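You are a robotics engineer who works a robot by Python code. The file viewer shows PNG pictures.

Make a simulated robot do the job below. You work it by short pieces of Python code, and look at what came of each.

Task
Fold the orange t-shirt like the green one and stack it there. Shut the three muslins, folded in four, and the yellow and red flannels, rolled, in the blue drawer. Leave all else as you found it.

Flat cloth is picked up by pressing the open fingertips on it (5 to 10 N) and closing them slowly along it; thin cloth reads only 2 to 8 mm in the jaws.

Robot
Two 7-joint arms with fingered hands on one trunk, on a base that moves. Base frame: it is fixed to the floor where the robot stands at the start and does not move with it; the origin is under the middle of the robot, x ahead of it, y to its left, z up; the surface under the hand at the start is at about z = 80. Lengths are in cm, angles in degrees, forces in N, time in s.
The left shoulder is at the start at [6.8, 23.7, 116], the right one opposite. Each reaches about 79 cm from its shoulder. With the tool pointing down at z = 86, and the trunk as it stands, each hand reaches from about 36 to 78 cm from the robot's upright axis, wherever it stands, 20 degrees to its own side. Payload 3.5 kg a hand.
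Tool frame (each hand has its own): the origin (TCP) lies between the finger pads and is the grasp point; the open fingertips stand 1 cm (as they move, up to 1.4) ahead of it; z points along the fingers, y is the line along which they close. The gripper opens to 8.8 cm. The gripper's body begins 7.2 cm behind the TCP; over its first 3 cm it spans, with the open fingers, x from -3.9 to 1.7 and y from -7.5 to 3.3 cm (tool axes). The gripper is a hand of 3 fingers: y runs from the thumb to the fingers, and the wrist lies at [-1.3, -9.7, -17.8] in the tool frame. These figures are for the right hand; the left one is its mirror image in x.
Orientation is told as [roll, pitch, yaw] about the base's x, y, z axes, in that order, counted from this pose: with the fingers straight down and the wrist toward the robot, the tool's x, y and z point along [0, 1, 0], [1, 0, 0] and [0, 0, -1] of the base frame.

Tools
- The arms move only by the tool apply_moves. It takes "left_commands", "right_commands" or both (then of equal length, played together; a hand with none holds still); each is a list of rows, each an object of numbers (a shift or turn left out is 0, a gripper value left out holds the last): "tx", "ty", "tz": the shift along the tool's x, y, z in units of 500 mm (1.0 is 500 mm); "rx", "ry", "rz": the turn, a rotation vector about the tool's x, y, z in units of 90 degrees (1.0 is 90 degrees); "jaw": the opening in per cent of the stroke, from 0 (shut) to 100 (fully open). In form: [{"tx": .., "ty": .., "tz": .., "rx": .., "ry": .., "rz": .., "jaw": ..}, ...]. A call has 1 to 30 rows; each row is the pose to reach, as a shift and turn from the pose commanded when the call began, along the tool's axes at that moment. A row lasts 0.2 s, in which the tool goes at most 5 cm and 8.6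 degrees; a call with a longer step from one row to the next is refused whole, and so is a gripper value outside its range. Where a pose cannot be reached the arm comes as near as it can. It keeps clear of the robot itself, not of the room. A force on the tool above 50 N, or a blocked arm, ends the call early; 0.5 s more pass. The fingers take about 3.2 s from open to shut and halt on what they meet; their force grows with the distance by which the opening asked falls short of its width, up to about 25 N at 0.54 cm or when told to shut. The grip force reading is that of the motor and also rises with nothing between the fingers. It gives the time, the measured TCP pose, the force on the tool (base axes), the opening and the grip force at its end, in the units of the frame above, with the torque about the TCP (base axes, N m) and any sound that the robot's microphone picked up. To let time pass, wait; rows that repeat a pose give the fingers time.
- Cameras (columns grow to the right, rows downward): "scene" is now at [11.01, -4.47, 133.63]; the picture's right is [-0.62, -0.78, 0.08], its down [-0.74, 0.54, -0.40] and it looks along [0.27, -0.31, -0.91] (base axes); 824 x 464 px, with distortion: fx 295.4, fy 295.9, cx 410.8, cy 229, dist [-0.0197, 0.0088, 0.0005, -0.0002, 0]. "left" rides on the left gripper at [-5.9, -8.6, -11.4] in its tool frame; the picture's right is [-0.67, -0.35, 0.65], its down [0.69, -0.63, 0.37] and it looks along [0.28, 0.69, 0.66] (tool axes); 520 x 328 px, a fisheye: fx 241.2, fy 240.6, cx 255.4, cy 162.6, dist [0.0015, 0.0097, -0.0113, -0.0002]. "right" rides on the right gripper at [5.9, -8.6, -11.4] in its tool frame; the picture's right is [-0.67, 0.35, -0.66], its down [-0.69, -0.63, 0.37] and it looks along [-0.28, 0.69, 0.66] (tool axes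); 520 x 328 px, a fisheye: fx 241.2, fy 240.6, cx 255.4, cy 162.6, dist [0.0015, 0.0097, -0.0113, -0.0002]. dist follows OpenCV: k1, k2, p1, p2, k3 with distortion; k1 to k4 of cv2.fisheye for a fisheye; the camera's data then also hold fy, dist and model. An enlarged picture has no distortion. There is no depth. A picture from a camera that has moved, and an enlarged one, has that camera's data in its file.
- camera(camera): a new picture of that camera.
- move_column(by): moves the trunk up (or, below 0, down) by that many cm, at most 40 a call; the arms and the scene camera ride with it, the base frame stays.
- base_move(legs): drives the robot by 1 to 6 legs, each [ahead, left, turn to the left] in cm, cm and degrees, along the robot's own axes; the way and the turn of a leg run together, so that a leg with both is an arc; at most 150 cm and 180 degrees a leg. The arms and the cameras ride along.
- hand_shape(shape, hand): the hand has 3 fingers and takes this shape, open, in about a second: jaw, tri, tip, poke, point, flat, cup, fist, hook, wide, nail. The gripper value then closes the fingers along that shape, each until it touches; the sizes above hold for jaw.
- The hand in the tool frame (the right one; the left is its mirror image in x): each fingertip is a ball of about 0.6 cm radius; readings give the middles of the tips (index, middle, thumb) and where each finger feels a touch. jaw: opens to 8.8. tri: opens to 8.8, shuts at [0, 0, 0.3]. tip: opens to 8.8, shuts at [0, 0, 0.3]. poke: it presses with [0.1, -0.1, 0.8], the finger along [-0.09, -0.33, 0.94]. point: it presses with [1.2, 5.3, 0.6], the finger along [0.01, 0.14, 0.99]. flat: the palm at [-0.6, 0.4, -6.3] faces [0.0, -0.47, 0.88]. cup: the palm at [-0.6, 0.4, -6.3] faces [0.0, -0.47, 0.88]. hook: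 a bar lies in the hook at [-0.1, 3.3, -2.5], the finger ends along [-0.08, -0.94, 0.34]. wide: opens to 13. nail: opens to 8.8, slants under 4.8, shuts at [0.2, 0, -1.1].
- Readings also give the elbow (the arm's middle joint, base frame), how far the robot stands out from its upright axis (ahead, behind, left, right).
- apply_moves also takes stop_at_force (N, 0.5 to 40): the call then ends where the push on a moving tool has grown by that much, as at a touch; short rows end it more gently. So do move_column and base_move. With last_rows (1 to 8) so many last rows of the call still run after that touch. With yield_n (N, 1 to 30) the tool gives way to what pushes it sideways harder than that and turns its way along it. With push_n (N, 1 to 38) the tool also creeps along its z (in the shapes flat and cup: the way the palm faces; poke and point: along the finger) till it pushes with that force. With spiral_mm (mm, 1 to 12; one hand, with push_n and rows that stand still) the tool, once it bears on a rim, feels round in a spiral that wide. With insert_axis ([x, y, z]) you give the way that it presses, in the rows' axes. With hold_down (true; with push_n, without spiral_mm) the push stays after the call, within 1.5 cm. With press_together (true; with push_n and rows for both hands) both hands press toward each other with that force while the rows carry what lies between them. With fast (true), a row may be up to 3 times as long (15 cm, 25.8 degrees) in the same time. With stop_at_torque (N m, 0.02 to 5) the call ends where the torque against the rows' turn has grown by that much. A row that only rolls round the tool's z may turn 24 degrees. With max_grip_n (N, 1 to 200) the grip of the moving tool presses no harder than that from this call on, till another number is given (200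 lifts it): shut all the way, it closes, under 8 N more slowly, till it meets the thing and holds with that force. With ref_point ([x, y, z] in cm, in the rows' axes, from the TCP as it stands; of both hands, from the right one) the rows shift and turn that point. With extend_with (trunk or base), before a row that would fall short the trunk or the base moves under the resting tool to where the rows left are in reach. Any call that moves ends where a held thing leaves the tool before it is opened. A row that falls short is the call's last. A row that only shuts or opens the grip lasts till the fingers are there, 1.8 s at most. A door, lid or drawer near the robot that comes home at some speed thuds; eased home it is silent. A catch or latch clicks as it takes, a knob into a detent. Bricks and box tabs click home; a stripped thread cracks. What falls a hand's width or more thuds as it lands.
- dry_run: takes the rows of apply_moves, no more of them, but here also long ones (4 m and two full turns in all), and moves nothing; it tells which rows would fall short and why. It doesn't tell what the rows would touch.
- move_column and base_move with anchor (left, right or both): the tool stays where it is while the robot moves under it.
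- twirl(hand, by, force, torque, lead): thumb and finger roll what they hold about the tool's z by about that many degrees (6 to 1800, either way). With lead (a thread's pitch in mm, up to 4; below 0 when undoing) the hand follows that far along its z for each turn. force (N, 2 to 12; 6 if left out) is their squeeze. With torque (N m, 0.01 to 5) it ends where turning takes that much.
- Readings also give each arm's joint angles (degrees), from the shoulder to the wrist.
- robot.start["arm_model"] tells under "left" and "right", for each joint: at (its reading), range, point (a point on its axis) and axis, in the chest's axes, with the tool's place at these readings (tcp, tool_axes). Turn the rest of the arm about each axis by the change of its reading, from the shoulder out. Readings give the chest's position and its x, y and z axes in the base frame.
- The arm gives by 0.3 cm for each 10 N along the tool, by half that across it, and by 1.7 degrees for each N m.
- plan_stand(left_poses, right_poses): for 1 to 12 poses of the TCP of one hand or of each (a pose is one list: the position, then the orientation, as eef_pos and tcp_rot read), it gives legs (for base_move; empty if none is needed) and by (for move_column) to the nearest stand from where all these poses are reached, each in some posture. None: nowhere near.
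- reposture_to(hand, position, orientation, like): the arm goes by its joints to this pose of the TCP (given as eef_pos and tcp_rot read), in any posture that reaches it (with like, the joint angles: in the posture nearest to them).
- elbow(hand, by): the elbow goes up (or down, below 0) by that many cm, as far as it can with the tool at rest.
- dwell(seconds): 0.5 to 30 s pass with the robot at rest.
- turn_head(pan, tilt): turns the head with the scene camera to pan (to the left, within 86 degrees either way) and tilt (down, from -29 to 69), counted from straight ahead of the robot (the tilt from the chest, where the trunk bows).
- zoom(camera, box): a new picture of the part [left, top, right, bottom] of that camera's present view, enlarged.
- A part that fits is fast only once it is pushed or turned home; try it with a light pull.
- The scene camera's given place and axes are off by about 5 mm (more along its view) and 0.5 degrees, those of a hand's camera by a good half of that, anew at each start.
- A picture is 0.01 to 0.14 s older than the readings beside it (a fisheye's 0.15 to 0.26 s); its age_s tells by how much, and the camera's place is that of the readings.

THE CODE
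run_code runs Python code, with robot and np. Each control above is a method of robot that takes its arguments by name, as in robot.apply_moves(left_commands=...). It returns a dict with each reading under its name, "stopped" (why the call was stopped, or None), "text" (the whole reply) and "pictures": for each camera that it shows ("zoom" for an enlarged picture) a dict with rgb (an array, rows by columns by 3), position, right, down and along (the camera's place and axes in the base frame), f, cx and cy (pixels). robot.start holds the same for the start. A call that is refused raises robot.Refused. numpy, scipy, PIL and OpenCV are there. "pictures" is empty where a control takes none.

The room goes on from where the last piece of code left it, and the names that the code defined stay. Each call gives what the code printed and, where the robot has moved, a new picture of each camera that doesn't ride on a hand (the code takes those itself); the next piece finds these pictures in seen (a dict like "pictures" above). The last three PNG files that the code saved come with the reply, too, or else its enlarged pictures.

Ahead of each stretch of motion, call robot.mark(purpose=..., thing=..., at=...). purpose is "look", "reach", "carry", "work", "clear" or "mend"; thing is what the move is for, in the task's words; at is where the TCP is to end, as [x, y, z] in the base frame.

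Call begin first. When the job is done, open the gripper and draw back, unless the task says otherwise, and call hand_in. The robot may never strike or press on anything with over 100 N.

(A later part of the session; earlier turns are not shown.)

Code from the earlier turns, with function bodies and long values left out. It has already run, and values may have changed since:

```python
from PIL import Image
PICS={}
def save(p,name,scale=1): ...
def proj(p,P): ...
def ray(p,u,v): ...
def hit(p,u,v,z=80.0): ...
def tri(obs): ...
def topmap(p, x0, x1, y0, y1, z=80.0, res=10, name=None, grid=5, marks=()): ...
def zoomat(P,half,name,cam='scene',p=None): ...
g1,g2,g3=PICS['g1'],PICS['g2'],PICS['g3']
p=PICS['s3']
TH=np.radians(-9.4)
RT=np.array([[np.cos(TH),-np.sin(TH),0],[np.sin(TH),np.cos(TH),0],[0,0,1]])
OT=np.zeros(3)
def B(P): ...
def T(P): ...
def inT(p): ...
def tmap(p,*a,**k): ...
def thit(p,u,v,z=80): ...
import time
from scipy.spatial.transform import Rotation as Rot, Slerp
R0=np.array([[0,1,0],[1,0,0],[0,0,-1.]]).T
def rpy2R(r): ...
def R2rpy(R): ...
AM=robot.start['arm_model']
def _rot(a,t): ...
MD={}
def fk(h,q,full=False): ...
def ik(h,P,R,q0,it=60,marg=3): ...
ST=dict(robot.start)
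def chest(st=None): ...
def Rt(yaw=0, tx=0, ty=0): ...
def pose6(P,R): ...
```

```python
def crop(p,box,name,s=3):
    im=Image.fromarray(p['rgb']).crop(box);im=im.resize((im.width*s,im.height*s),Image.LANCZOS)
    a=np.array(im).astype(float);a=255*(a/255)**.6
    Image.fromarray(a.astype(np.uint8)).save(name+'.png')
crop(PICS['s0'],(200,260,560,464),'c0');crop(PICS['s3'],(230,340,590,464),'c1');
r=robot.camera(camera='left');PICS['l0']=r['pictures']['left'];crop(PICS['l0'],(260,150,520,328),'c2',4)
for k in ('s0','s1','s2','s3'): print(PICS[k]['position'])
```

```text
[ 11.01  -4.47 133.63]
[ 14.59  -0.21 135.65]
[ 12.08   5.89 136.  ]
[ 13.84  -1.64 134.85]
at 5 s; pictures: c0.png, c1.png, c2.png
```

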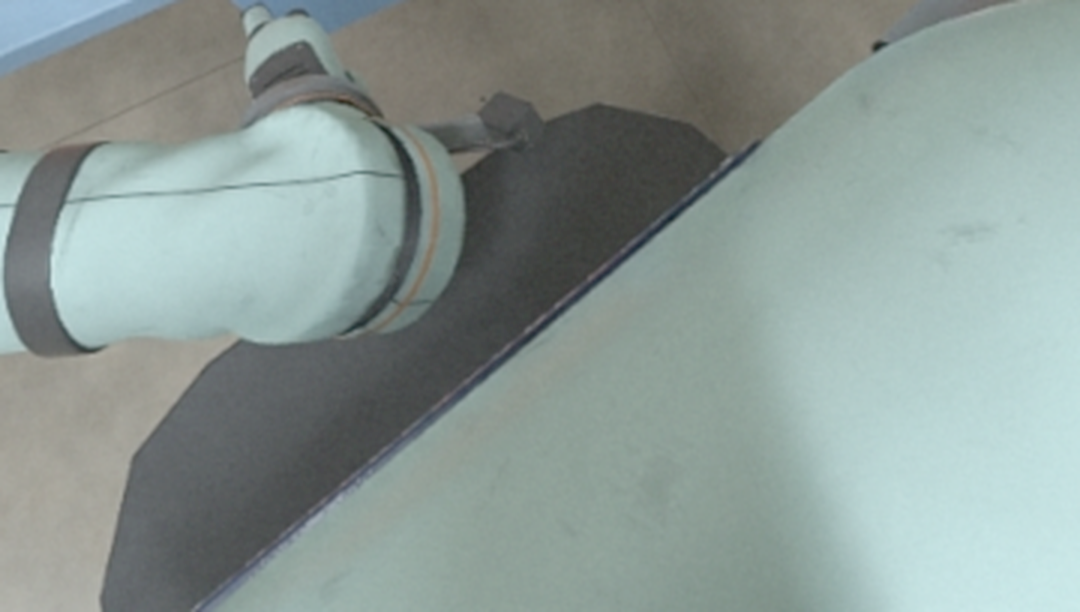

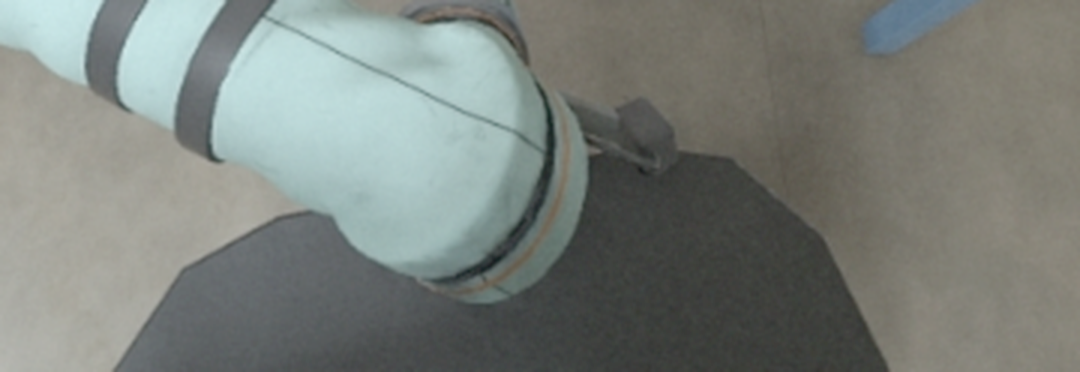

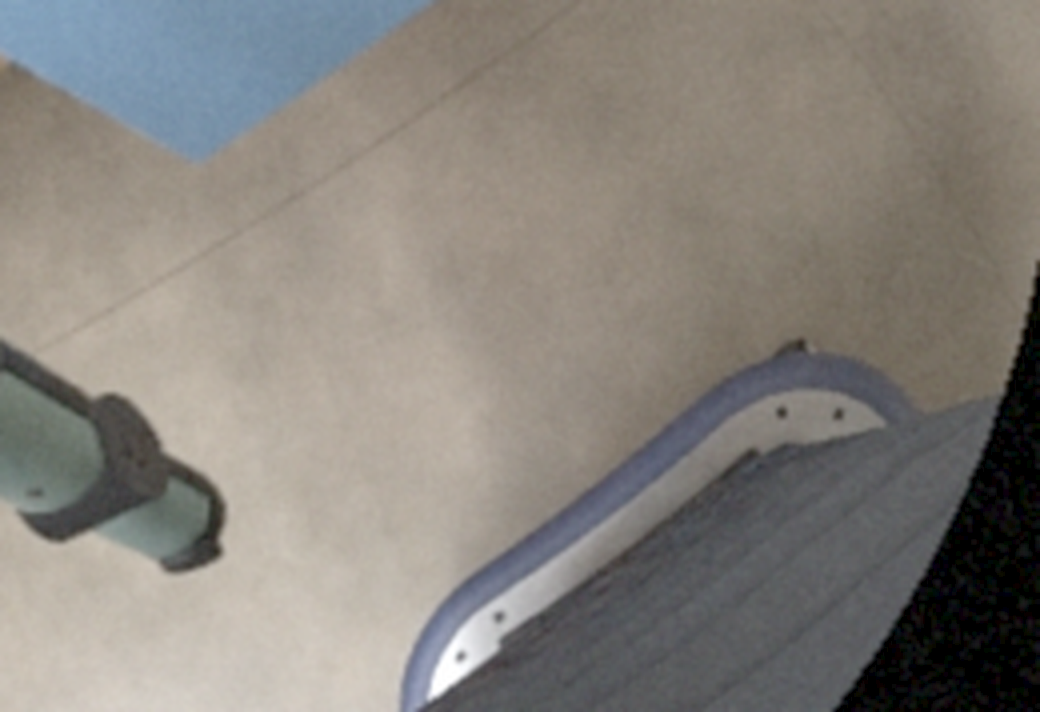

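```python
s0,s3,s2=PICS['s0'],PICS['s3'],PICS['s2']
A=[((597,103),(732,157)),((692,125),(823,238)),((132,458),(183,268)),((207,365),(275,218))]
for a,b in A:
    print(tri([(s0,200+a[0]/3,260+a[1]/3),(s3,230+b[0]/3,340+b[1]/3)]))
l0=PICS['l0']
for uv in [(500,560),(700,400),(800,350),(405,680)]:
    print([np.round(hit(l0,260+uv[0]/4,150+uv[1]/4,z),1) for z in (10,25)])
for uv in [(500,640),(760,450),(990,400)]:
    print([np.round(hit(l0,260+uv[0]/4,150+uv[1]/4,z),1) for z in (40,55,70)])
for uv in [(545,415),(640,445)]:
    pass
print([tri([(s2,640/1.6,712/1.6),(s3,230+183/3,340+268/3)]),tri([(s2,705/1.6,688/1.6),(s3,230+275/3,340+218/3)])])
```

```text
[ 16.07416145 -10.48329063  95.49492318]
[ 12.86518209 -13.22148188  95.13444761]
[16.06911261 10.48275675 95.55169583]
[17.17456469  7.24143419 94.97548132]
[array([22.3, 10.3, 10. ]), array([21.8,  7. , 25. ])]
[array([22.4, -9.7, 10. ]), array([21.8, -9.3, 25. ])]
[array([ 19.7, -18.2,  10. ]), array([ 19.6, -16.3,  25. ])]
[array([17.9, 22.3, 10. ]), array([18.2, 16.8, 25. ])]
[array([17.6,  6. , 40. ]), array([18.1,  2.1, 55. ]), array([18.7, -1.8, 70. ])]
[array([17.2, -9.8, 40. ]), array([17.8, -9.1, 55. ]), array([18.5, -8.5, 70. ])]
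[array([ 10. , -20.4,  40. ]), array([ 12.7, -16.7,  55. ]), array([ 15.5, -13. ,  70. ])]
[array([13.9374687 , 11.82351269, 94.6930334 ]), array([19.16643029, 13.6695558 , 66.24703265])]
at 5 s; pictures: none, as the robot has not moved
```

```python
from scipy.interpolate import CubicSpline, PchipInterpolator
def Rz(a): return Rot.from_euler('z',a,degrees=True).as_matrix()
def stand(st=None):
    st=st or ST;x,y,h=st['robot x, y, heading'];P=T([x,y,0]);return np.array([P[0],P[1],h-np.degrees(TH)])
def chest_local(st=None):
    st=st or ST;x,y,h=st['robot x, y, heading'];c,Rc=chest(st)
    return Rz(-h)@(c-np.array([x,y,0])),Rz(-h)@Rc
def chest_at(sd):
    c,Rc=chest_local();return Rz(sd[2])@c+np.array([sd[0],sd[1],0]),Rz(sd[2])@Rc
def cur(h): return T(ST[h+'_eef_pos']),RT.T@rpy2R(ST[h+'_tcp_rot'])
def ikT(h,P,R,sd,q0,**k):
    c,Rc=chest_at(sd);return ik(h,Rc.T@(np.asarray(P,float)-c),Rc.T@R,q0,**k)
def links(h,q,sd):
    c,Rc=chest_at(sd);P,R,pts,_=fk(h,q,True);s=1 if h=='right' else -1
    W=P+R@np.array([-1.3*s,-9.7,-17.8]);cam=P+R@np.array([5.9*s,-8.6,-11.4]);palm=P+R@np.array([-1*s,-2,-8])
    return np.array([c+Rc@a for a in (pts[1],pts[3],W,palm,P,cam)])
def segd(a,b,c,d):
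    t=np.linspace(0,1,9)[:,None];A=a+(b-a)*t;C=c+(d-c)*t
    return np.linalg.norm(A[:,None]-C[None],axis=2).min()
SEG=[(0,1,5.5),(1,2,4.8),(2,3,4.2),(3,4,2.3),(5,5,2.3)]
def armgap(L,Rr): return min(segd(L[i],L[j],Rr[k],Rr[l])-r1-r2 for i,j,r1 in SEG for k,l,r2 in SEG)
def mkpath(keys,vmax=4.0,wmax=7.5,ease=3):
    # keys: {hand:[(P,R,jaw cm),...]} starting with the present pose; returns sampled rows
    hs=list(keys);n=len(keys[hs[0]])
    d=np.zeros(n-1)+1e-3
    for h in hs:
        K=keys[h]
        for i in range(n-1):
            d[i]=max(d[i],np.linalg.norm(np.subtract(K[i+1][0],K[i][0]))/vmax,np.degrees(Rot.from_matrix(K[i][1].T@K[i+1][1]).magnitude())/wmax)
    s=np.r_[0,np.cumsum(d)];ss=np.linspace(0,s[-1],600);F={}
    for h in hs:
        K=keys[h];qs=Rot.from_matrix(np.array([k[1] for k in K])).as_quat()
        for i in range(1,n):
            if qs[i]@qs[i-1]<0: qs[i]*=-1
        F[h]=(PchipInterpolator(s,np.array([k[0] for k in K],float)),PchipInterpolator(s,qs),PchipInterpolator(s,np.array([k[2] for k in K],float)))
    c=np.zeros(599)+1e-9
    for h in hs:
        P=F[h][0](ss);Rr=Rot.from_quat(F[h][1](ss))
        c=np.maximum(c,np.linalg.norm(np.diff(P,axis=0),axis=1)/vmax);c=np.maximum(c,np.degrees((Rr[:-1].inv()*Rr[1:]).magnitude())/wmax)
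    C=np.r_[0,np.cumsum(c)];N=1
    while True:
        w=np.minimum(1,np.minimum(np.arange(1,N+1),np.arange(N,0,-1))/float(ease))
        if w.sum()>=C[-1]: break
        N+=1
    sr=np.interp(np.cumsum(w)/w.sum()*C[-1],C,ss)
    return {h:[(F[h][0](x),Rot.from_quat(F[h][1](x)).as_matrix(),float(F[h][2](x))) for x in sr] for h in hs}
def check(path,sd=None,q0=None,verbose=True):
    sd=stand() if sd is None else sd
    q={h:np.array((q0 or {}).get(h,ST[h+'_joint angles']),float) for h in ('left','right')}
    N=len(next(iter(path.values())));err={h:[] for h in path};gap=[];low=[];jump=0
    for i in range(N):
        for h in path:
            qn,e=ikT(h,path[h][i][0],path[h][i][1],sd,q[h]);err[h].append(e);jump=max(jump,np.abs(qn-q[h]).max());q[h]=qn
        L={h:links(h,q[h],sd) for h in q};gap.append(armgap(L['left'],L['right']))
        low.append(min(min(L[h][1][2]-6,L[h][2][2]-5,L[h][5][2]-2.3) for h in path))
    if verbose: print('N',N,'err',{h:(round(max(err[h]),2),int(np.argmax(err[h]))) for h in err},'gap',round(min(gap),1),int(np.argmin(gap)),'low',round(min(low),1),'jump',round(jump),{h:np.round(q[h]).tolist() for h in path})
    return q,max(max(e) for e in err.values()),min(gap)
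def here(h,jaw=None):
    P,R=cur(h);return (P,R,ST[h+'_opening'] if jaw is None else jaw)
def moved(h,sd):
    # pose of hand h after the base has gone to stand sd
    s0=stand();P,R=cur(h);Q=Rz(sd[2]-s0[2])
    return (Q@(P-np.array([s0[0],s0[1],0]))+np.array([sd[0],sd[1],0]),Q@R,4.0)
print(stand())
for sd in [(11,15,20),(11,10,30),(11,5,40),(11,15,30),(12,20,20),(11,12,40)]:
  for yl in (60,80):
    L0=moved('left',sd);Rr0=moved('right',sd)
    keys={'left':[L0,(L0[0]+[0,0,12],L0[1],4),([45,23,84],Rt(yl),4),([45,23,80.5],Rt(yl),4)],
          'right':[Rr0,(Rr0[0]+[0,0,6],Rr0[1],4),([83.5,23,84],Rt(80,0,-25),4),([83.5,23,80.5],Rt(80,0,-25),4)]}
    print(sd,yl,end=' ');check(mkpath(keys),np.array(sd,float))
```

```text
[-0.01639876  0.03782963  9.4       ]
(11, 15, 20) 60 N 17 err {'left': (np.float64(0.4), 12), 'right': (np.float64(0.02), 2)} gap 10.3 16 low 86.0 jump 17 {'left': [74.0, 7.0, -88.0, 100.0, 156.0, 155.0, -100.0], 'right': [65.0, 27.0, -44.0, 42.0, 80.0, -45.0, -42.0]}
(11, 15, 20) 80 N 17 err {'left': (np.float64(3.21), 13), 'right': (np.float64(0.02), 2)} gap 8.5 16 low 86.0 jump 17 {'left': [75.0, 4.0, -86.0, 91.0, 161.0, 161.0, -90.0], 'right': [65.0, 27.0, -44.0, 42.0, 80.0, -45.0, -42.0]}
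(11, 10, 30) 60 N 15 err {'left': (np.float64(0.02), 3), 'right': (np.float64(0.02), 4)} gap 13.4 12 low 86.0 jump 21 {'left': [69.0, 7.0, -83.0, 99.0, 148.0, 152.0, -113.0], 'right': [58.0, 37.0, -44.0, 54.0, 72.0, -46.0, -27.0]}
(11, 10, 30) 80 N 15 err {'left': (np.float64(1.34), 10), 'right': (np.float64(0.02), 4)} gap 11.6 13 low 86.0 jump 21 {'left': [75.0, 2.0, -85.0, 90.0, 158.0, 157.0, -98.0], 'right': [58.0, 37.0, -44.0, 54.0, 72.0, -46.0, -27.0]}
(11, 5, 40) 60 N 14 err {'left': (np.float64(0.01), 3), 'right': (np.float64(0.02), 2)} gap 15.7 11 low 86.0 jump 20 {'left': [65.0, 5.0, -79.0, 96.0, 146.0, 142.0, -121.0], 'right': [52.0, 45.0, -41.0, 61.0, 67.0, -46.0, -15.0]}
(11, 5, 40) 80 N 14 err {'left': (np.float64(0.01), 3), 'right': (np.float64(0.02), 2)} gap 13.7 11 low 86.0 jump 20 {'left': [72.0, 0.0, -81.0, 86.0, 152.0, 152.0, -108.0], 'right': [52.0, 45.0, -41.0, 61.0, 67.0, -46.0, -15.0]}
(11, 15, 30) 60 N 14 err {'left': (np.float64(0.02), 3), 'right': (np.float64(0.02), 9)} gap 10.8 11 low 86.0 jump 21 {'left': [72.0, -2.0, -85.0, 92.0, 151.0, 152.0, -110.0], 'right': [52.0, 44.0, -42.0, 62.0, 75.0, -46.0, -28.0]}
(11, 15, 30) 80 N 14 err {'left': (np.float64(1.78), 9), 'right': (np.float64(0.02), 9)} gap 9.7 12 low 86.0 jump 21 {'left': [76.0, -7.0, -86.0, 82.0, 159.0, 158.0, -97.0], 'right': [52.0, 44.0, -42.0, 62.0, 75.0, -46.0, -28.0]}
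(12, 20, 20) 60 N 15 err {'left': (np.float64(1.02), 10), 'right': (np.float64(0.02), 9)} gap 8.7 12 low 86.0 jump 22 {'left': [76.0, -2.0, -89.0, 93.0, 158.0, 157.0, -98.0], 'right': [58.0, 36.0, -44.0, 56.0, 80.0, -47.0, -38.0]}
(12, 20, 20) 80 N 15 err {'left': (np.float64(3.78), 11), 'right': (np.float64(0.02), 9)} gap 8.1 14 low 86.0 jump 22 {'left': [75.0, -5.0, -86.0, 84.0, 161.0, 161.0, -88.0], 'right': [58.0, 36.0, -44.0, 56.0, 80.0, -47.0, -38.0]}
(11, 12, 40) 60 N 13 err {'left': (np.float64(0.01), 3), 'right': (np.float64(0.02), 2)} gap 11.5 10 low 86.0 jump 20 {'left': [68.0, -6.0, -83.0, 88.0, 146.0, 146.0, -118.0], 'right': [43.0, 55.0, -38.0, 72.0, 70.0, -45.0, -17.0]}
(11, 12, 40) 80 N 13 err {'left': (np.float64(0.24), 8), 'right': (np.float64(0.02), 2)} gap 10.1 10 low 86.0 jump 20 {'left': [75.0, -11.0, -84.0, 78.0, 156.0, 153.0, -103.0], 'right': [43.0, 55.0, -38.0, 72.0, 70.0, -45.0, -17.0]}
at 5 s; pictures: none, as the robot has not moved
```

```python
HS=('left','right')
def upd(r,quiet=False):
    global ST
    ST={**ST,**{k:v for k,v in r.items() if k!='pictures'}}
    if r.get('stopped'): print('STOPPED:',r['stopped'])
    known=('t:','left_','right_','trunk travel','robot x','stands out','chest ','head pan')
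    for l in r['text'].splitlines():
        if not l.startswith(known): print('  >',l)
    if not quiet: show()
    return r
def show(hs=HS):
    for h in hs:
        P,R=cur(h)
        print(f"t{ST['t']} {h[0]} P{np.round(P,2)} rpy{np.round(R2rpy(R),0)} F{np.round(np.array(ST[h+'_contact_force'])@RT,1)} open {ST[h+'_opening']} grip {ST[h+'_grip_force']} q{np.round(ST[h+'_joint angles']).astype(int).tolist()}")
def rows(h,seq):
    P0,Rs=cur(h);out=[]
    for P,R,j in seq:
        t=Rs.T@(np.asarray(P,float)-P0)/50;w=Rot.from_matrix(Rs.T@R).as_rotvec(degrees=True)/90
        d=dict(tx=float(t[0]),ty=float(t[1]),tz=float(t[2]),rx=float(w[0]),ry=float(w[1]),rz=float(w[2]))
        if j is not None: d['jaw']=float(np.clip(j/STROKE[h]*100,0,100))
        out.append(d)
    return out
STROKE={'left':8.8,'right':8.8}
def play(path,quiet=False,**kw):
    N=len(next(iter(path.values())));nc=int(np.ceil(N/30));b=np.linspace(0,N,nc+1).round().astype(int)
    for i in range(nc):
        a={h+'_commands':rows(h,path[h][b[i]:b[i+1]]) for h in path}
        r=upd(robot.apply_moves(**a,**kw),True)
        if r.get('stopped'): break
    if not quiet: show(list(path))
    return r
def dry(path):
    N=len(next(iter(path.values())));idx=np.unique(np.linspace(0,N-1,min(N,30)).round().astype(int))
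    print('dry:',robot.dry_run(**{h+'_commands':rows(h,[path[h][i] for i in idx]) for h in path})['text'])
def drive(sd,**kw):
    s0=stand();d=(Rz(-s0[2])@np.array([sd[0]-s0[0],sd[1]-s0[1],0]))[:2];th=np.radians(sd[2]-s0[2])
    if abs(th)>1e-3:
        V=np.array([[np.sin(th),-(1-np.cos(th))],[1-np.cos(th),np.sin(th)]])/th;d=np.linalg.solve(V,d)
    r=upd(robot.base_move(legs=[[float(d[0]),float(d[1]),float(np.degrees(th))]],**kw),True)
    print('stand',np.round(stand(),2),ST['stands out']);return r
def before(P,R,sd):
    # pose now, such that after driving to sd it is P,R
    s0=stand();Q=Rz(s0[2]-sd[2])
    return Q@(np.asarray(P,float)-np.array([sd[0],sd[1],0]))+np.array([s0[0],s0[1],0]),Q@R
def mark(purpose,thing,P): robot.mark(purpose=purpose,thing=thing,at=[round(float(a),1) for a in B(P)])
def cam(c='scene'): return robot.camera(camera=c)['pictures'][c]
SD1=np.array([11,10,35.])
RL1=Rt(68);RR1=Rt(82,0,-22)
PL,RL=before([45,23,90],RL1,SD1);PR,RR=before([81,22,91],RR1,SD1)
L0=here('left');Q0=here('right')
keys={'left':[L0,(L0[0]+[1,0,6.5],Rt(15),7.3),(PL,RL,4.2)],'right':[Q0,(Q0[0]+[8,2,3],Rt(20,0,-6),7.3),(PR,RR,4.2)]}
path=mkpath(keys,vmax=3.5);check(path);dry(path);print(PL,PR)
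```

```text
N 11 err {'left': (np.float64(0.4), 10), 'right': (np.float64(0.01), 1)} gap 12.5 10 low 90.5 jump 10 {'left': [87.0, 4.0, -80.0, 100.0, 161.0, 161.0, -111.0], 'right': [56.0, 58.0, -42.0, 80.0, 82.0, -60.0, -9.0]}
dry: every row is in reach
left fingertips at the last pose, as now bent (base frame): [[39.6, -6.5, 90.0], [38.9, -5.2, 89.8], [31.0, -11.4, 90.1]]
right fingertips at the last pose, as now bent (base frame): [[67.1, -26.3, 90.8], [68.2, -27.2, 91.3], [60.7, -33.9, 91.1]]
[36.26302187 -2.92926299 90.        ] [ 68.29690707 -19.38618247  91.        ]
at 5 s; pictures: scene
```

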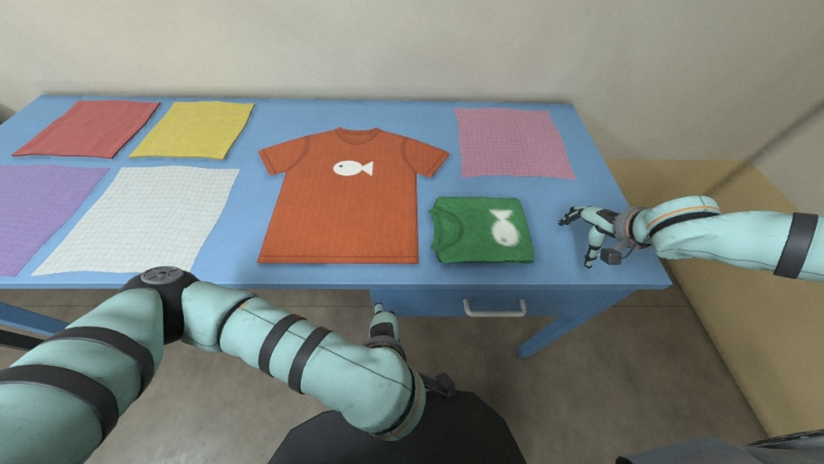

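```python
t0=time.time()
mark('reach','orange t-shirt',[45,23,90])
play(path)
drive(SD1)
upd(robot.turn_head(pan=-28,tilt=48))
p=cam();PICS['a1']=p
tmap(p,30,105,-35,50,z=80.3,res=12,name='m1')
save(cam('left'),'l',1.5);save(cam('right'),'r',1.5)
print(time.time()-t0)
```

```text
> left joints allow a turn about the tool's z of: [70.0, 0.0]
  > right joints allow a turn about the tool's z of: [130.0, -80.0]
t8.2 l P[36.14 -2.87 90.12] rpy[-0.  0. 42.] F[ 1.4  1.8 -1.6] open 4.2 grip 0.1 q[88, 4, -80, 101, 159, 165, -114]
t8.2 r P[ 68.15 -19.35  91.16] rpy[-22.   0.  56.] F[ 1.8 -1.6 -3.1] open 4.2 grip 0.1 q[56, 58, -42, 82, 82, -61, -7]
stand [11.17 10.29 34.9 ] [68.0, 26.0, 31.0, 52.0]
t11.6 l P[44.65 23.13 90.15] rpy[-0.  0. 68.] F[-2.4  1.4 -0.3] open 4.2 grip 0.0 q[88, 4, -80, 101, 159, 165, -114]
t11.6 r P[80.6  22.18 91.22] rpy[-22.   0.  82.] F[ 2.4 -0.7 -0.6] open 4.2 grip 0.1 q[56, 58, -42, 82, 82, -61, -7]
7.835217475891113
at 12 s; pictures: scene, m1.png, l.png, r.png
```

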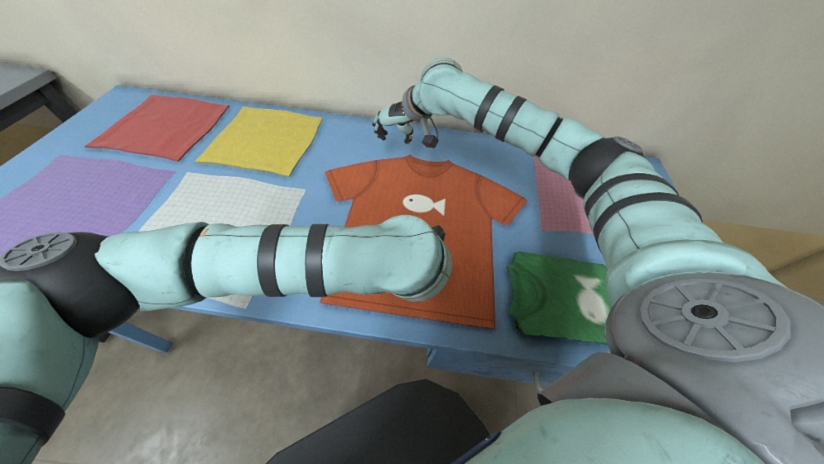

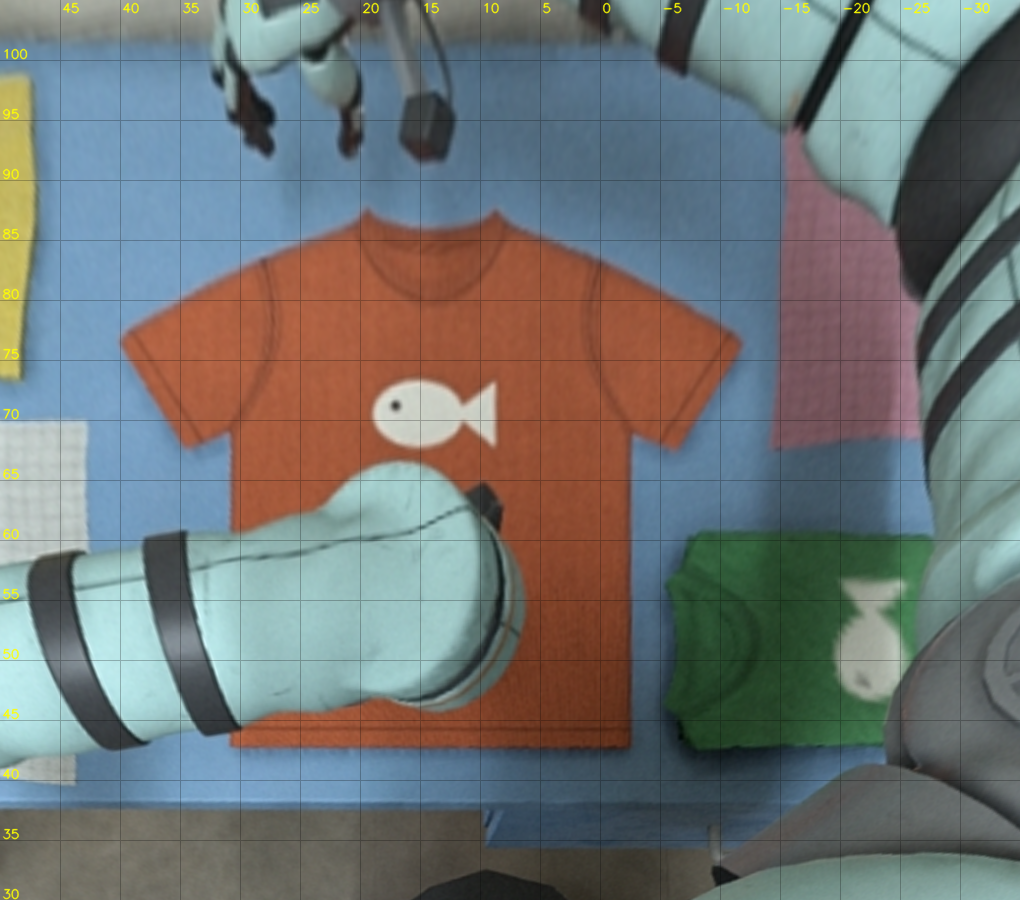

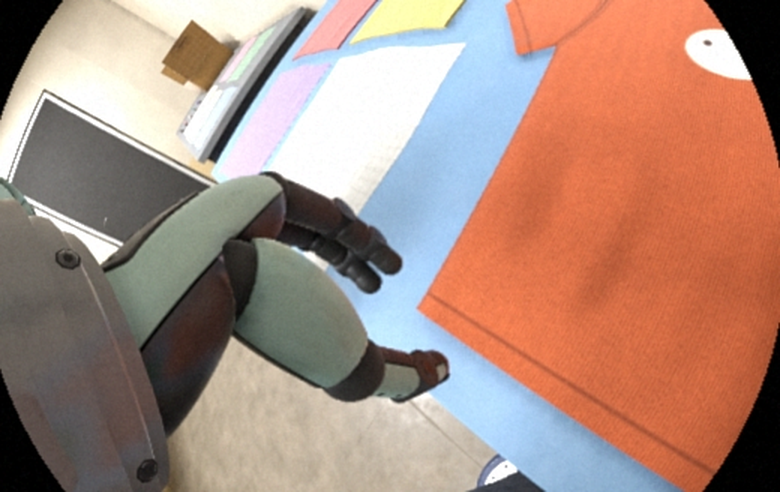

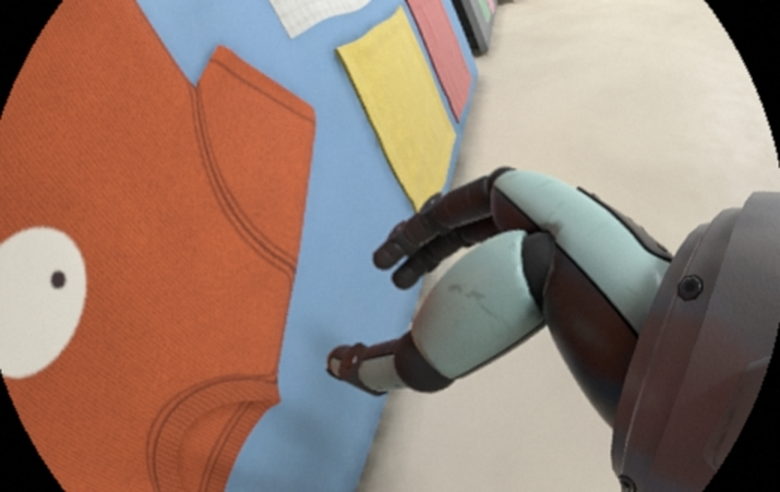

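```python
pl,pr=cam('left'),cam('right')
tmap(pl,35,70,5,45,z=80.3,res=20,name='m1',marks=[(45,23)])
tmap(pr,62,97,5,45,z=80.3,res=20,name='m2',marks=[(83.3,23)])
def tips(h):
    P,R=cur(h);return np.array([P+R@np.array(t) for t in ST[h+'_fingertips']])
for h in HS: print(ST[h+'_fingertips'],np.round(tips(h),2).tolist())
print(T(tri([(pl,520/1.5,55/1.5),(pr,217/1.5,45/1.5)])),T(tri([(pl,707/1.5,43/1.5),(pr,58/1.5,279/1.5)])))
```

```text
[[-0.47, 2.65, 0.3], [0.93, 2.64, 0.31], [0.01, -2.77, 0.2]] [[46.08, 25.42, 89.85], [44.77, 25.93, 89.84], [43.61, 20.57, 89.95]]
[[0.48, 2.68, 0.24], [-1.0, 2.67, 0.36], [-0.01, -2.76, 0.21]] [[80.61, 24.89, 90.82], [82.01, 24.68, 91.26], [80.31, 19.44, 91.03]]
[68.1907966  33.26997672 81.08313313] [71.9014953  16.44259711 80.66404515]
at 12 s; pictures: m1.png, m2.png
```

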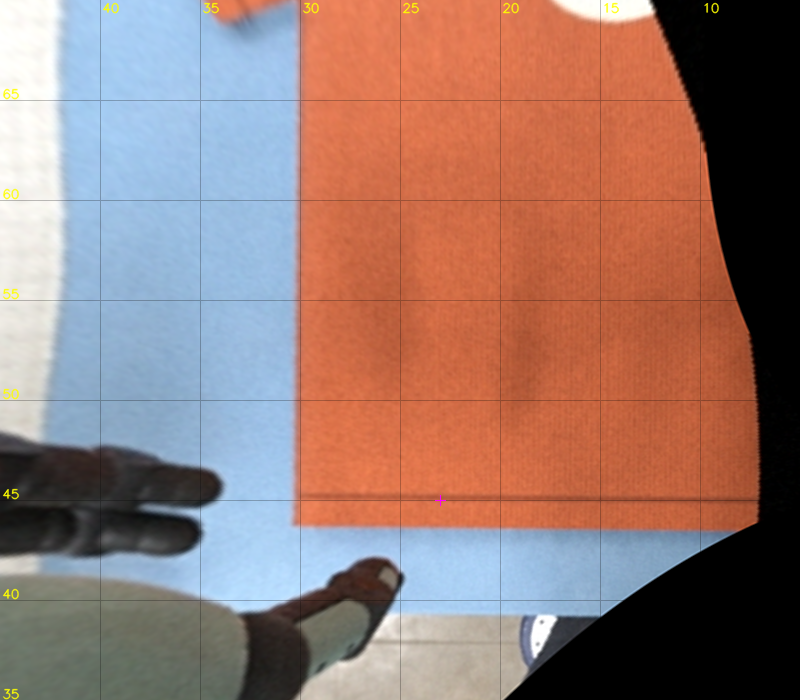

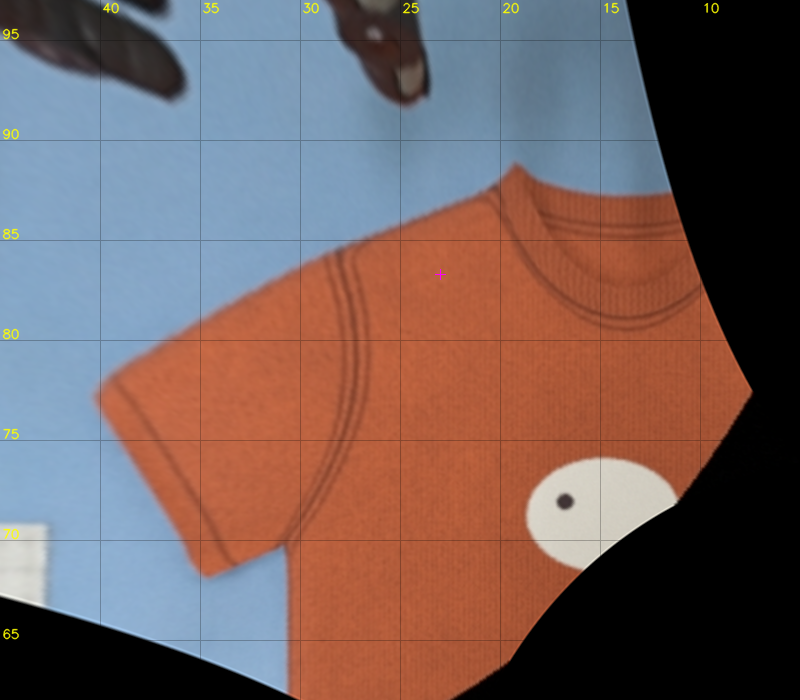

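```python
RL1=Rt(69);RR1=Rt(84,0,-14)
keys={'left':[here('left',4.2),([46,22.3,82],RL1,4.2)],'right':[here('right',4.2),([83.7,22.3,82],RR1,4.2)]}
path=mkpath(keys,vmax=2.5,ease=2);check(path)
mark('reach','orange t-shirt',[46,22.3,81])
play(path)
def hold(hs,n,jaw=None): return {h:[(*cur(h),jaw)]*n for h in hs}
r=play(hold(HS,4),push_n=7)
print(r['text'])
for h in HS: print(np.round(tips(h),2).tolist())
```

```text
N 5 err {'left': (np.float64(0.03), 0), 'right': (np.float64(0.02), 2)} gap 11.5 4 low 89.3 jump 9 {'left': [75.0, -2.0, -83.0, 88.0, 155.0, 151.0, -108.0], 'right': [57.0, 45.0, -40.0, 52.0, 96.0, -56.0, -36.0]}
  > left joints allow a turn about the tool's z of: [70.0, -30.0]
  > right joints allow a turn about the tool's z of: [140.0, -20.0]
t13.2 l P[45.99 22.33 82.  ] rpy[ 0.  0. 69.] F[ 1.5 -0.8  2.3] open 4.2 grip 0.0 q[74, -2, -82, 89, 152, 154, -111]
t13.2 r P[83.72 22.35 81.99] rpy[-14.   0.  84.] F[ 0.2 -0.9 -0.2] open 4.2 grip 0.1 q[57, 45, -40, 53, 95, -57, -35]
  > left joints allow a turn about the tool's z of: [70.0, -30.0]
  > right joints allow a turn about the tool's z of: [130.0, -20.0]
t14.4 l P[45.87 22.27 81.62] rpy[ 0.  0. 69.] F[0.5 0.5 0.7] open 4.2 grip 0.1 q[74, -2, -82, 89, 151, 154, -111]
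t14.4 r P[83.88 22.4  81.18] rpy[-14.  -0.  84.] F[-0.7 -0.5  4.5] open 4.17 grip 0.1 q[57, 44, -39, 50, 96, -56, -38]
t: 14.4
left_eef_pos: [48.89, 14.48, 81.62]
left_tcp_rot: [0.2, 0.0, 59.8]
left_contact_force: [0.6, 0.4, 0.7]
left_mean force: [0.62, -0.03, 1.3]
left_wrist_torque: [-0.08, 0.15, 0.01]
left_opening: 4.2
left_grip_force: 0.1
left_shape: jaw
left_fingertips: [[-0.47, 2.65, 0.3], [0.93, 2.64, 0.31], [0.01, -2.77, 0.2]]
left_joint angles: [73.6, -2.0, -82.4, 88.7, 151.4, 153.8, -111.0]
left_elbow: [35.0, 34.3, 102.2]
right_eef_pos: [86.41, 8.4, 81.18]
right_tcp_rot: [-13.8, -0.1, 74.8]
right_contact_force: [-0.8, -0.4, 4.5]
right_mean force: [-0.19, -0.36, 0.9]
right_wrist_torque: [0.03, 0.23, -0.11]
right_opening: 4.17
right_grip_force: 0.1
right_shape: jaw
right_fingertips: [[0.45, 2.58, 0.3], [-1.0, 2.67, 0.36], [-0.01, -2.76, 0.21]]
right_joint angles: [56.8, 43.8, -39.1, 49.9, 95.6, -56.1, -38.0]
right_elbow: [56.0, -14.2, 103.5]
left joints allow a turn about the tool's z of: [70.0, -30.0]
right joints allow a turn about the tool's z of: [130.0, -20.0]
trunk travel left (down, up): [-23.3, 22.2]
robot x, y, heading: [12.7, 8.32, 25.5]
stands out: [71.0, 26.0, 31.0, 46.0]
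chest position: [13.45, 8.47, 115.63]
chest axes: [[0.8926, 0.4309, -0.1326], [-0.4346, 0.9006, 0.0011], [0.1199, 0.0566, 0.9912]]
head pan, tilt: [-28.0, 48.0]
[[47.25, 24.58, 81.32], [45.94, 25.07, 81.31], [44.87, 19.68, 81.42]]
[[83.77, 25.0, 80.79], [85.2, 24.95, 81.07], [83.66, 19.65, 80.97]]
at 14 s; pictures: scene
```

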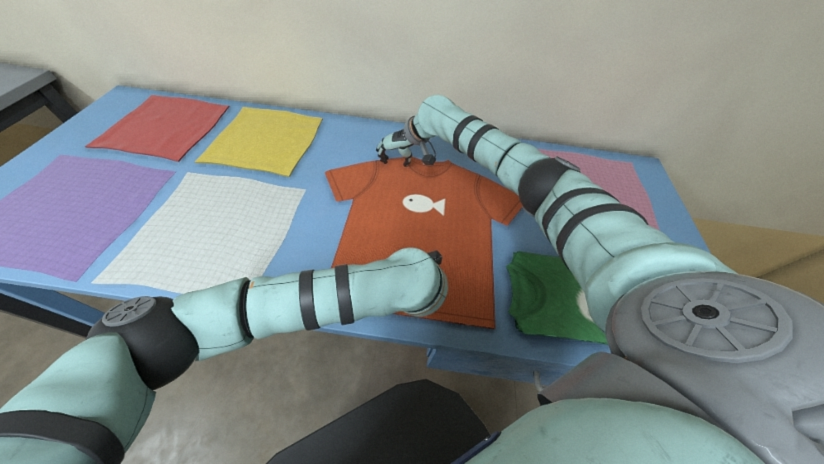

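```python
def upd(r,quiet=False):
    global ST
    ST={k:v for k,v in ST.items() if 'touch' not in k and 'mean' not in k}
    ST.update({k:v for k,v in r.items() if k!='pictures'})
    if r.get('stopped'): print('STOPPED:',r['stopped'])
    known=('t:','left_','right_','trunk travel','robot x','stands out','chest ','head pan','left joints allow','right joints allow')
    for l in r['text'].splitlines():
        if not l.startswith(known) or 'touch' in l or 'feel' in l: print('  >',l)
    if not quiet: show()
    return r
mark('reach','orange t-shirt',[46,22.3,81])
r=play(hold(HS,7),push_n=7)
for h in HS: print(np.round(tips(h),2).tolist())
save(cam('left'),'l',1.5);save(cam('right'),'r',1.5)
```

```text
t16.3 l P[45.92 22.27 81.16] rpy[ 0.  0. 69.] F[ 1.7 -0.5  6.7] open 4.17 grip 0.1 q[73, -2, -82, 88, 151, 153, -111]
t16.3 r P[83.94 22.38 81.16] rpy[-14.  -0.  84.] F[-1.3 -0.5  6.8] open 4.2 grip 0.1 q[57, 44, -39, 49, 96, -56, -39]
[[47.3, 24.58, 80.86], [45.99, 25.07, 80.85], [44.97, 19.67, 80.88]]
[[83.79, 25.14, 80.72], [85.27, 24.93, 81.06], [83.72, 19.63, 80.94]]
at 16 s; pictures: scene, l.png, r.png
```

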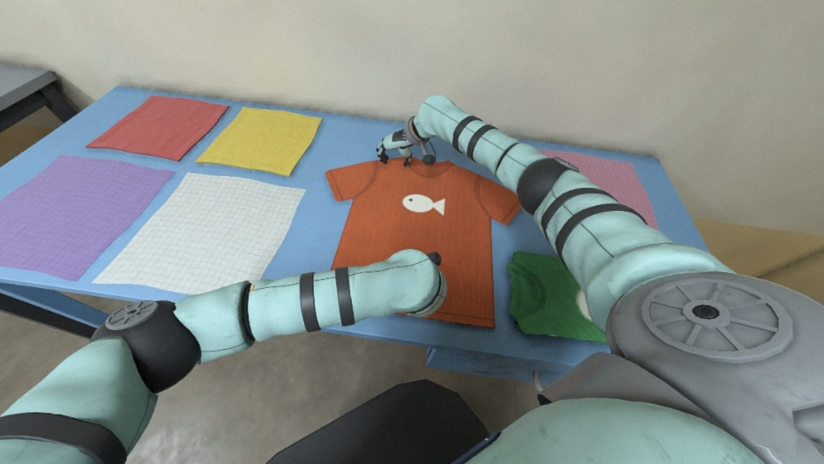

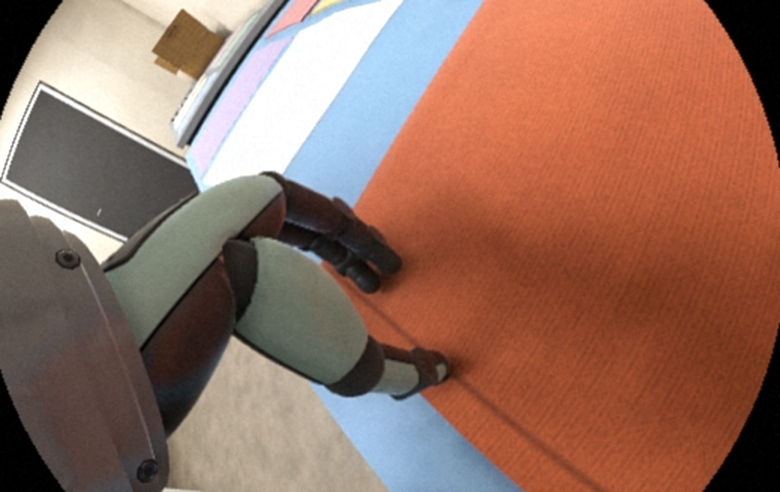

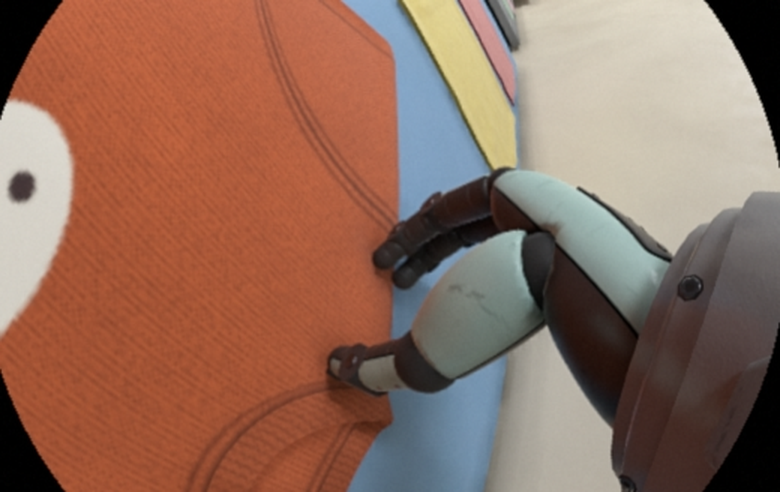

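```python
t0=time.time()
mark('work','orange t-shirt',[46,22.3,81])
def closing(hs,j0,n=8,tail=3):
    return {h:[(*cur(h),j) for j in list(np.linspace(j0,0,n+1)[1:])+[0]*tail] for h in hs}
r=play(closing(HS,4.2),push_n=7)
for h in HS: print(np.round(tips(h),2).tolist())
save(cam('left'),'l',1.5);save(cam('right'),'r',1.5)
print(time.time()-t0)
```

```text
t21.0 l P[45.91 22.31 81.04] rpy[ 0. -0. 69.] F[-0.8  0.3  9.8] open 0.62 grip 25.0 q[72, -2, -82, 88, 151, 153, -111]
t21.0 r P[83.97 22.34 81.07] rpy[-14.  -0.  84.] F[1.8 0.5 7. ] open 0.72 grip 25.1 q[57, 43, -39, 49, 96, -56, -39]
[[46.79, 22.68, 80.84], [45.49, 23.34, 80.75], [46.02, 21.91, 81.06]]
[[83.79, 23.14, 80.81], [84.89, 23.15, 81.09], [83.85, 22.04, 81.06]]
80.80712676048279
at 21 s; pictures: scene, l.png, r.png
```

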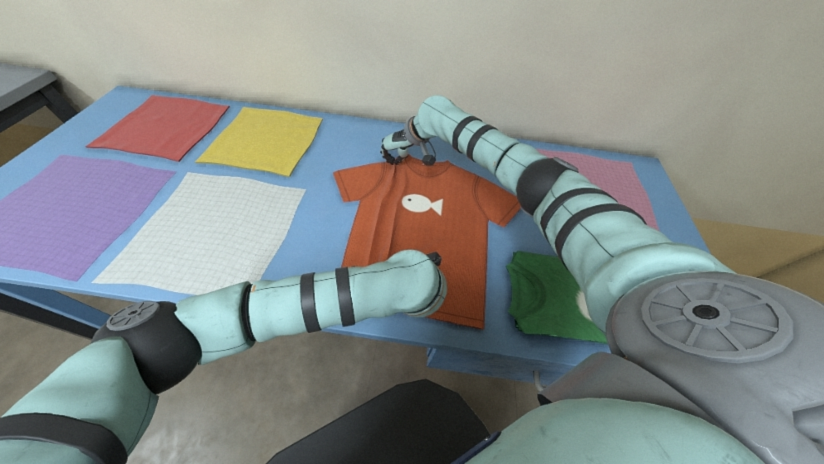

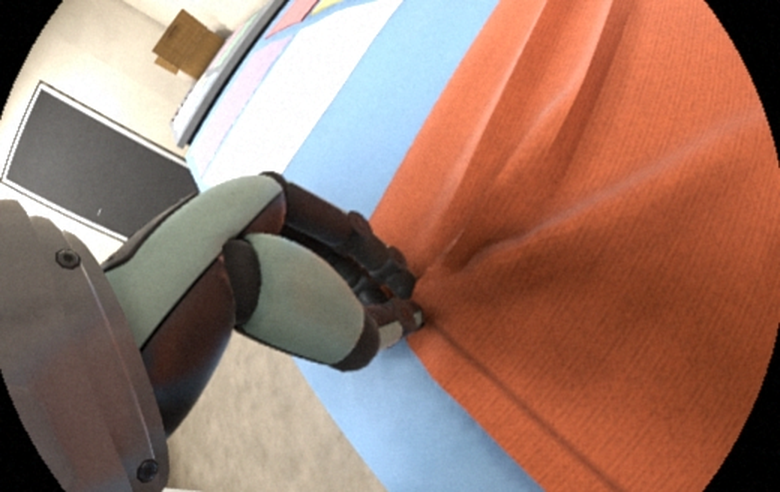

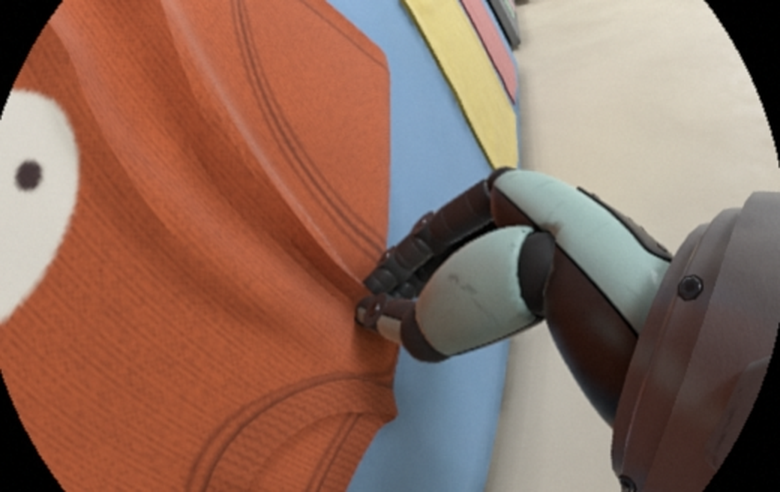

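```python
Lp=np.linalg.norm(cur('left')[0]-cur('right')[0]);print(Lp)
def pair(c,ang,L,RL,RR,j=0):
    d=np.array([np.cos(np.radians(ang)),np.sin(np.radians(ang)),0]);c=np.array(c,float)
    return (c-d*L/2,RL,j),(c+d*L/2,RR,j)
def twokeys(lst,j=0):
    return {'left':[here('left',j)]+[a for a,b in lst],'right':[here('right',j)]+[b for a,b in lst]}
K=[pair([65,21.5,88],-2,38,Rt(63),Rt(80,0,-14)),
   pair([64.5,20.5,98],-10,38,Rt(52,5),Rt(72,0,-12))]
K2=[pair([63.5,20.5,110],-28,38,Rt(42,12),Rt(55,8,-6)),
   pair([62,22,120],-55,38,Rt(33,20),Rt(35,20,0))]
print(Rt(0,20)[:,2])
path=mkpath(twokeys(K+K2),vmax=2.6,wmax=5);check(path);dry(path)
```

```text
38.05516784879551
[-0.34202014  0.         -0.93969262]
N 20 err {'left': (np.float64(8.8), 19), 'right': (np.float64(0.01), 17)} gap 11.2 0 low 89.2 jump 8 {'left': [94.0, 22.0, -35.0, 95.0, 161.0, 161.0, -169.0], 'right': [96.0, 85.0, -56.0, 83.0, 141.0, -127.0, 68.0]}
dry: left hand would fall short: row 10, 11, 12, 13, 14, 15, 16, 17, 18, 19, 20 (row 10: joint 5, 6 at its end (1 is at the shoulder); short by 1.1 cm and 1.0 degrees; another posture of the arm reaches the last pose; with extend_with the robot looks for a place from which the rows are in reach)
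left fingertips at the last pose, as now bent (base frame): [[57.5, 28.4, 119.2], [56.9, 29.8, 119.2], [56.4, 28.5, 119.8]]
right fingertips at the last pose, as now bent (base frame): [[73.4, -4.9, 119.1], [74.0, -5.8, 119.1], [72.7, -5.5, 119.7]]
at 21 s; pictures: scene
```

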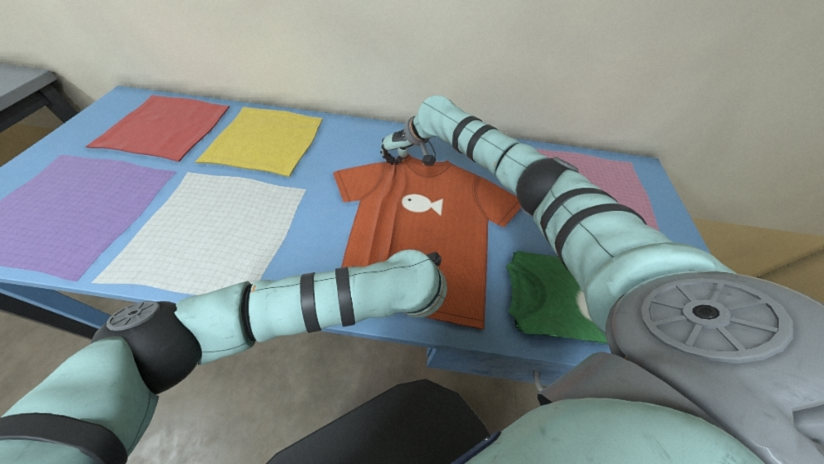

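```python
K=[pair([65,21.5,88],-2,38,Rt(64,-3),Rt(80,0,-14)),
   pair([64.5,20.5,98],-10,38,Rt(55,-12),Rt(72,-5,-12))]
K2=[pair([63.5,20.5,110],-28,38,Rt(44,-24),Rt(55,-18,-6)),
   pair([62,22,120],-55,38,Rt(33,-32),Rt(35,-32,0))]
path=mkpath(twokeys(K+K2),vmax=2.6,wmax=5);qe,_,_=check(path);dry(path)
```

```text
N 20 err {'left': (np.float64(1.32), 9), 'right': (np.float64(0.01), 18)} gap 10.4 5 low 89.2 jump 13 {'left': [100.0, 36.0, -54.0, 118.0, 161.0, 139.0, -152.0], 'right': [42.0, 129.0, -28.0, 123.0, 73.0, -28.0, 72.0]}
dry: every row is in reach
left fingertips at the last pose, as now bent (base frame): [[57.6, 28.4, 119.8], [57.0, 29.8, 119.8], [56.4, 28.5, 119.4]]
right fingertips at the last pose, as now bent (base frame): [[73.5, -4.8, 119.8], [74.1, -5.8, 119.9], [72.7, -5.5, 119.4]]
at 21 s; pictures: scene
```

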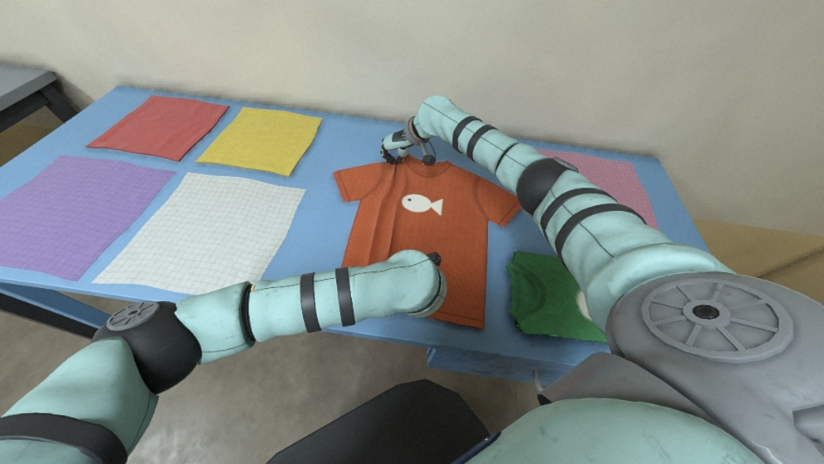

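```python
t0=time.time()
mark('work','orange t-shirt',K[-1][0][0])
K=[pair([65,21.5,88],-2,38,Rt(62,-4),Rt(80,0,-14)),
   pair([64.5,20.5,98],-10,38,Rt(52,-15),Rt(72,-5,-12))]
play(mkpath(twokeys(K),vmax=2.4,wmax=5,ease=2))
save(cam('left'),'l',1.5);save(cam('right'),'r',1.5)
zoomat(B([62,18,88]),200,'z')
print(time.time()-t0)
```

```text
t23.4 l P[45.9  23.91 97.71] rpy[  0. -15.  52.] F[-1.2  1.4 -1.2] open 0.05 grip 25.1 q[104, 7, -83, 110, 158, 165, -121]
t23.4 r P[83.22 17.23 97.63] rpy[-12.  -5.  73.] F[-0.   0.1 -0.4] open 0.7 grip 24.8 q[57, 66, -35, 80, 98, -66, -4]
44.6909396648407
at 24 s; pictures: scene, l.png, r.png, z.png
```

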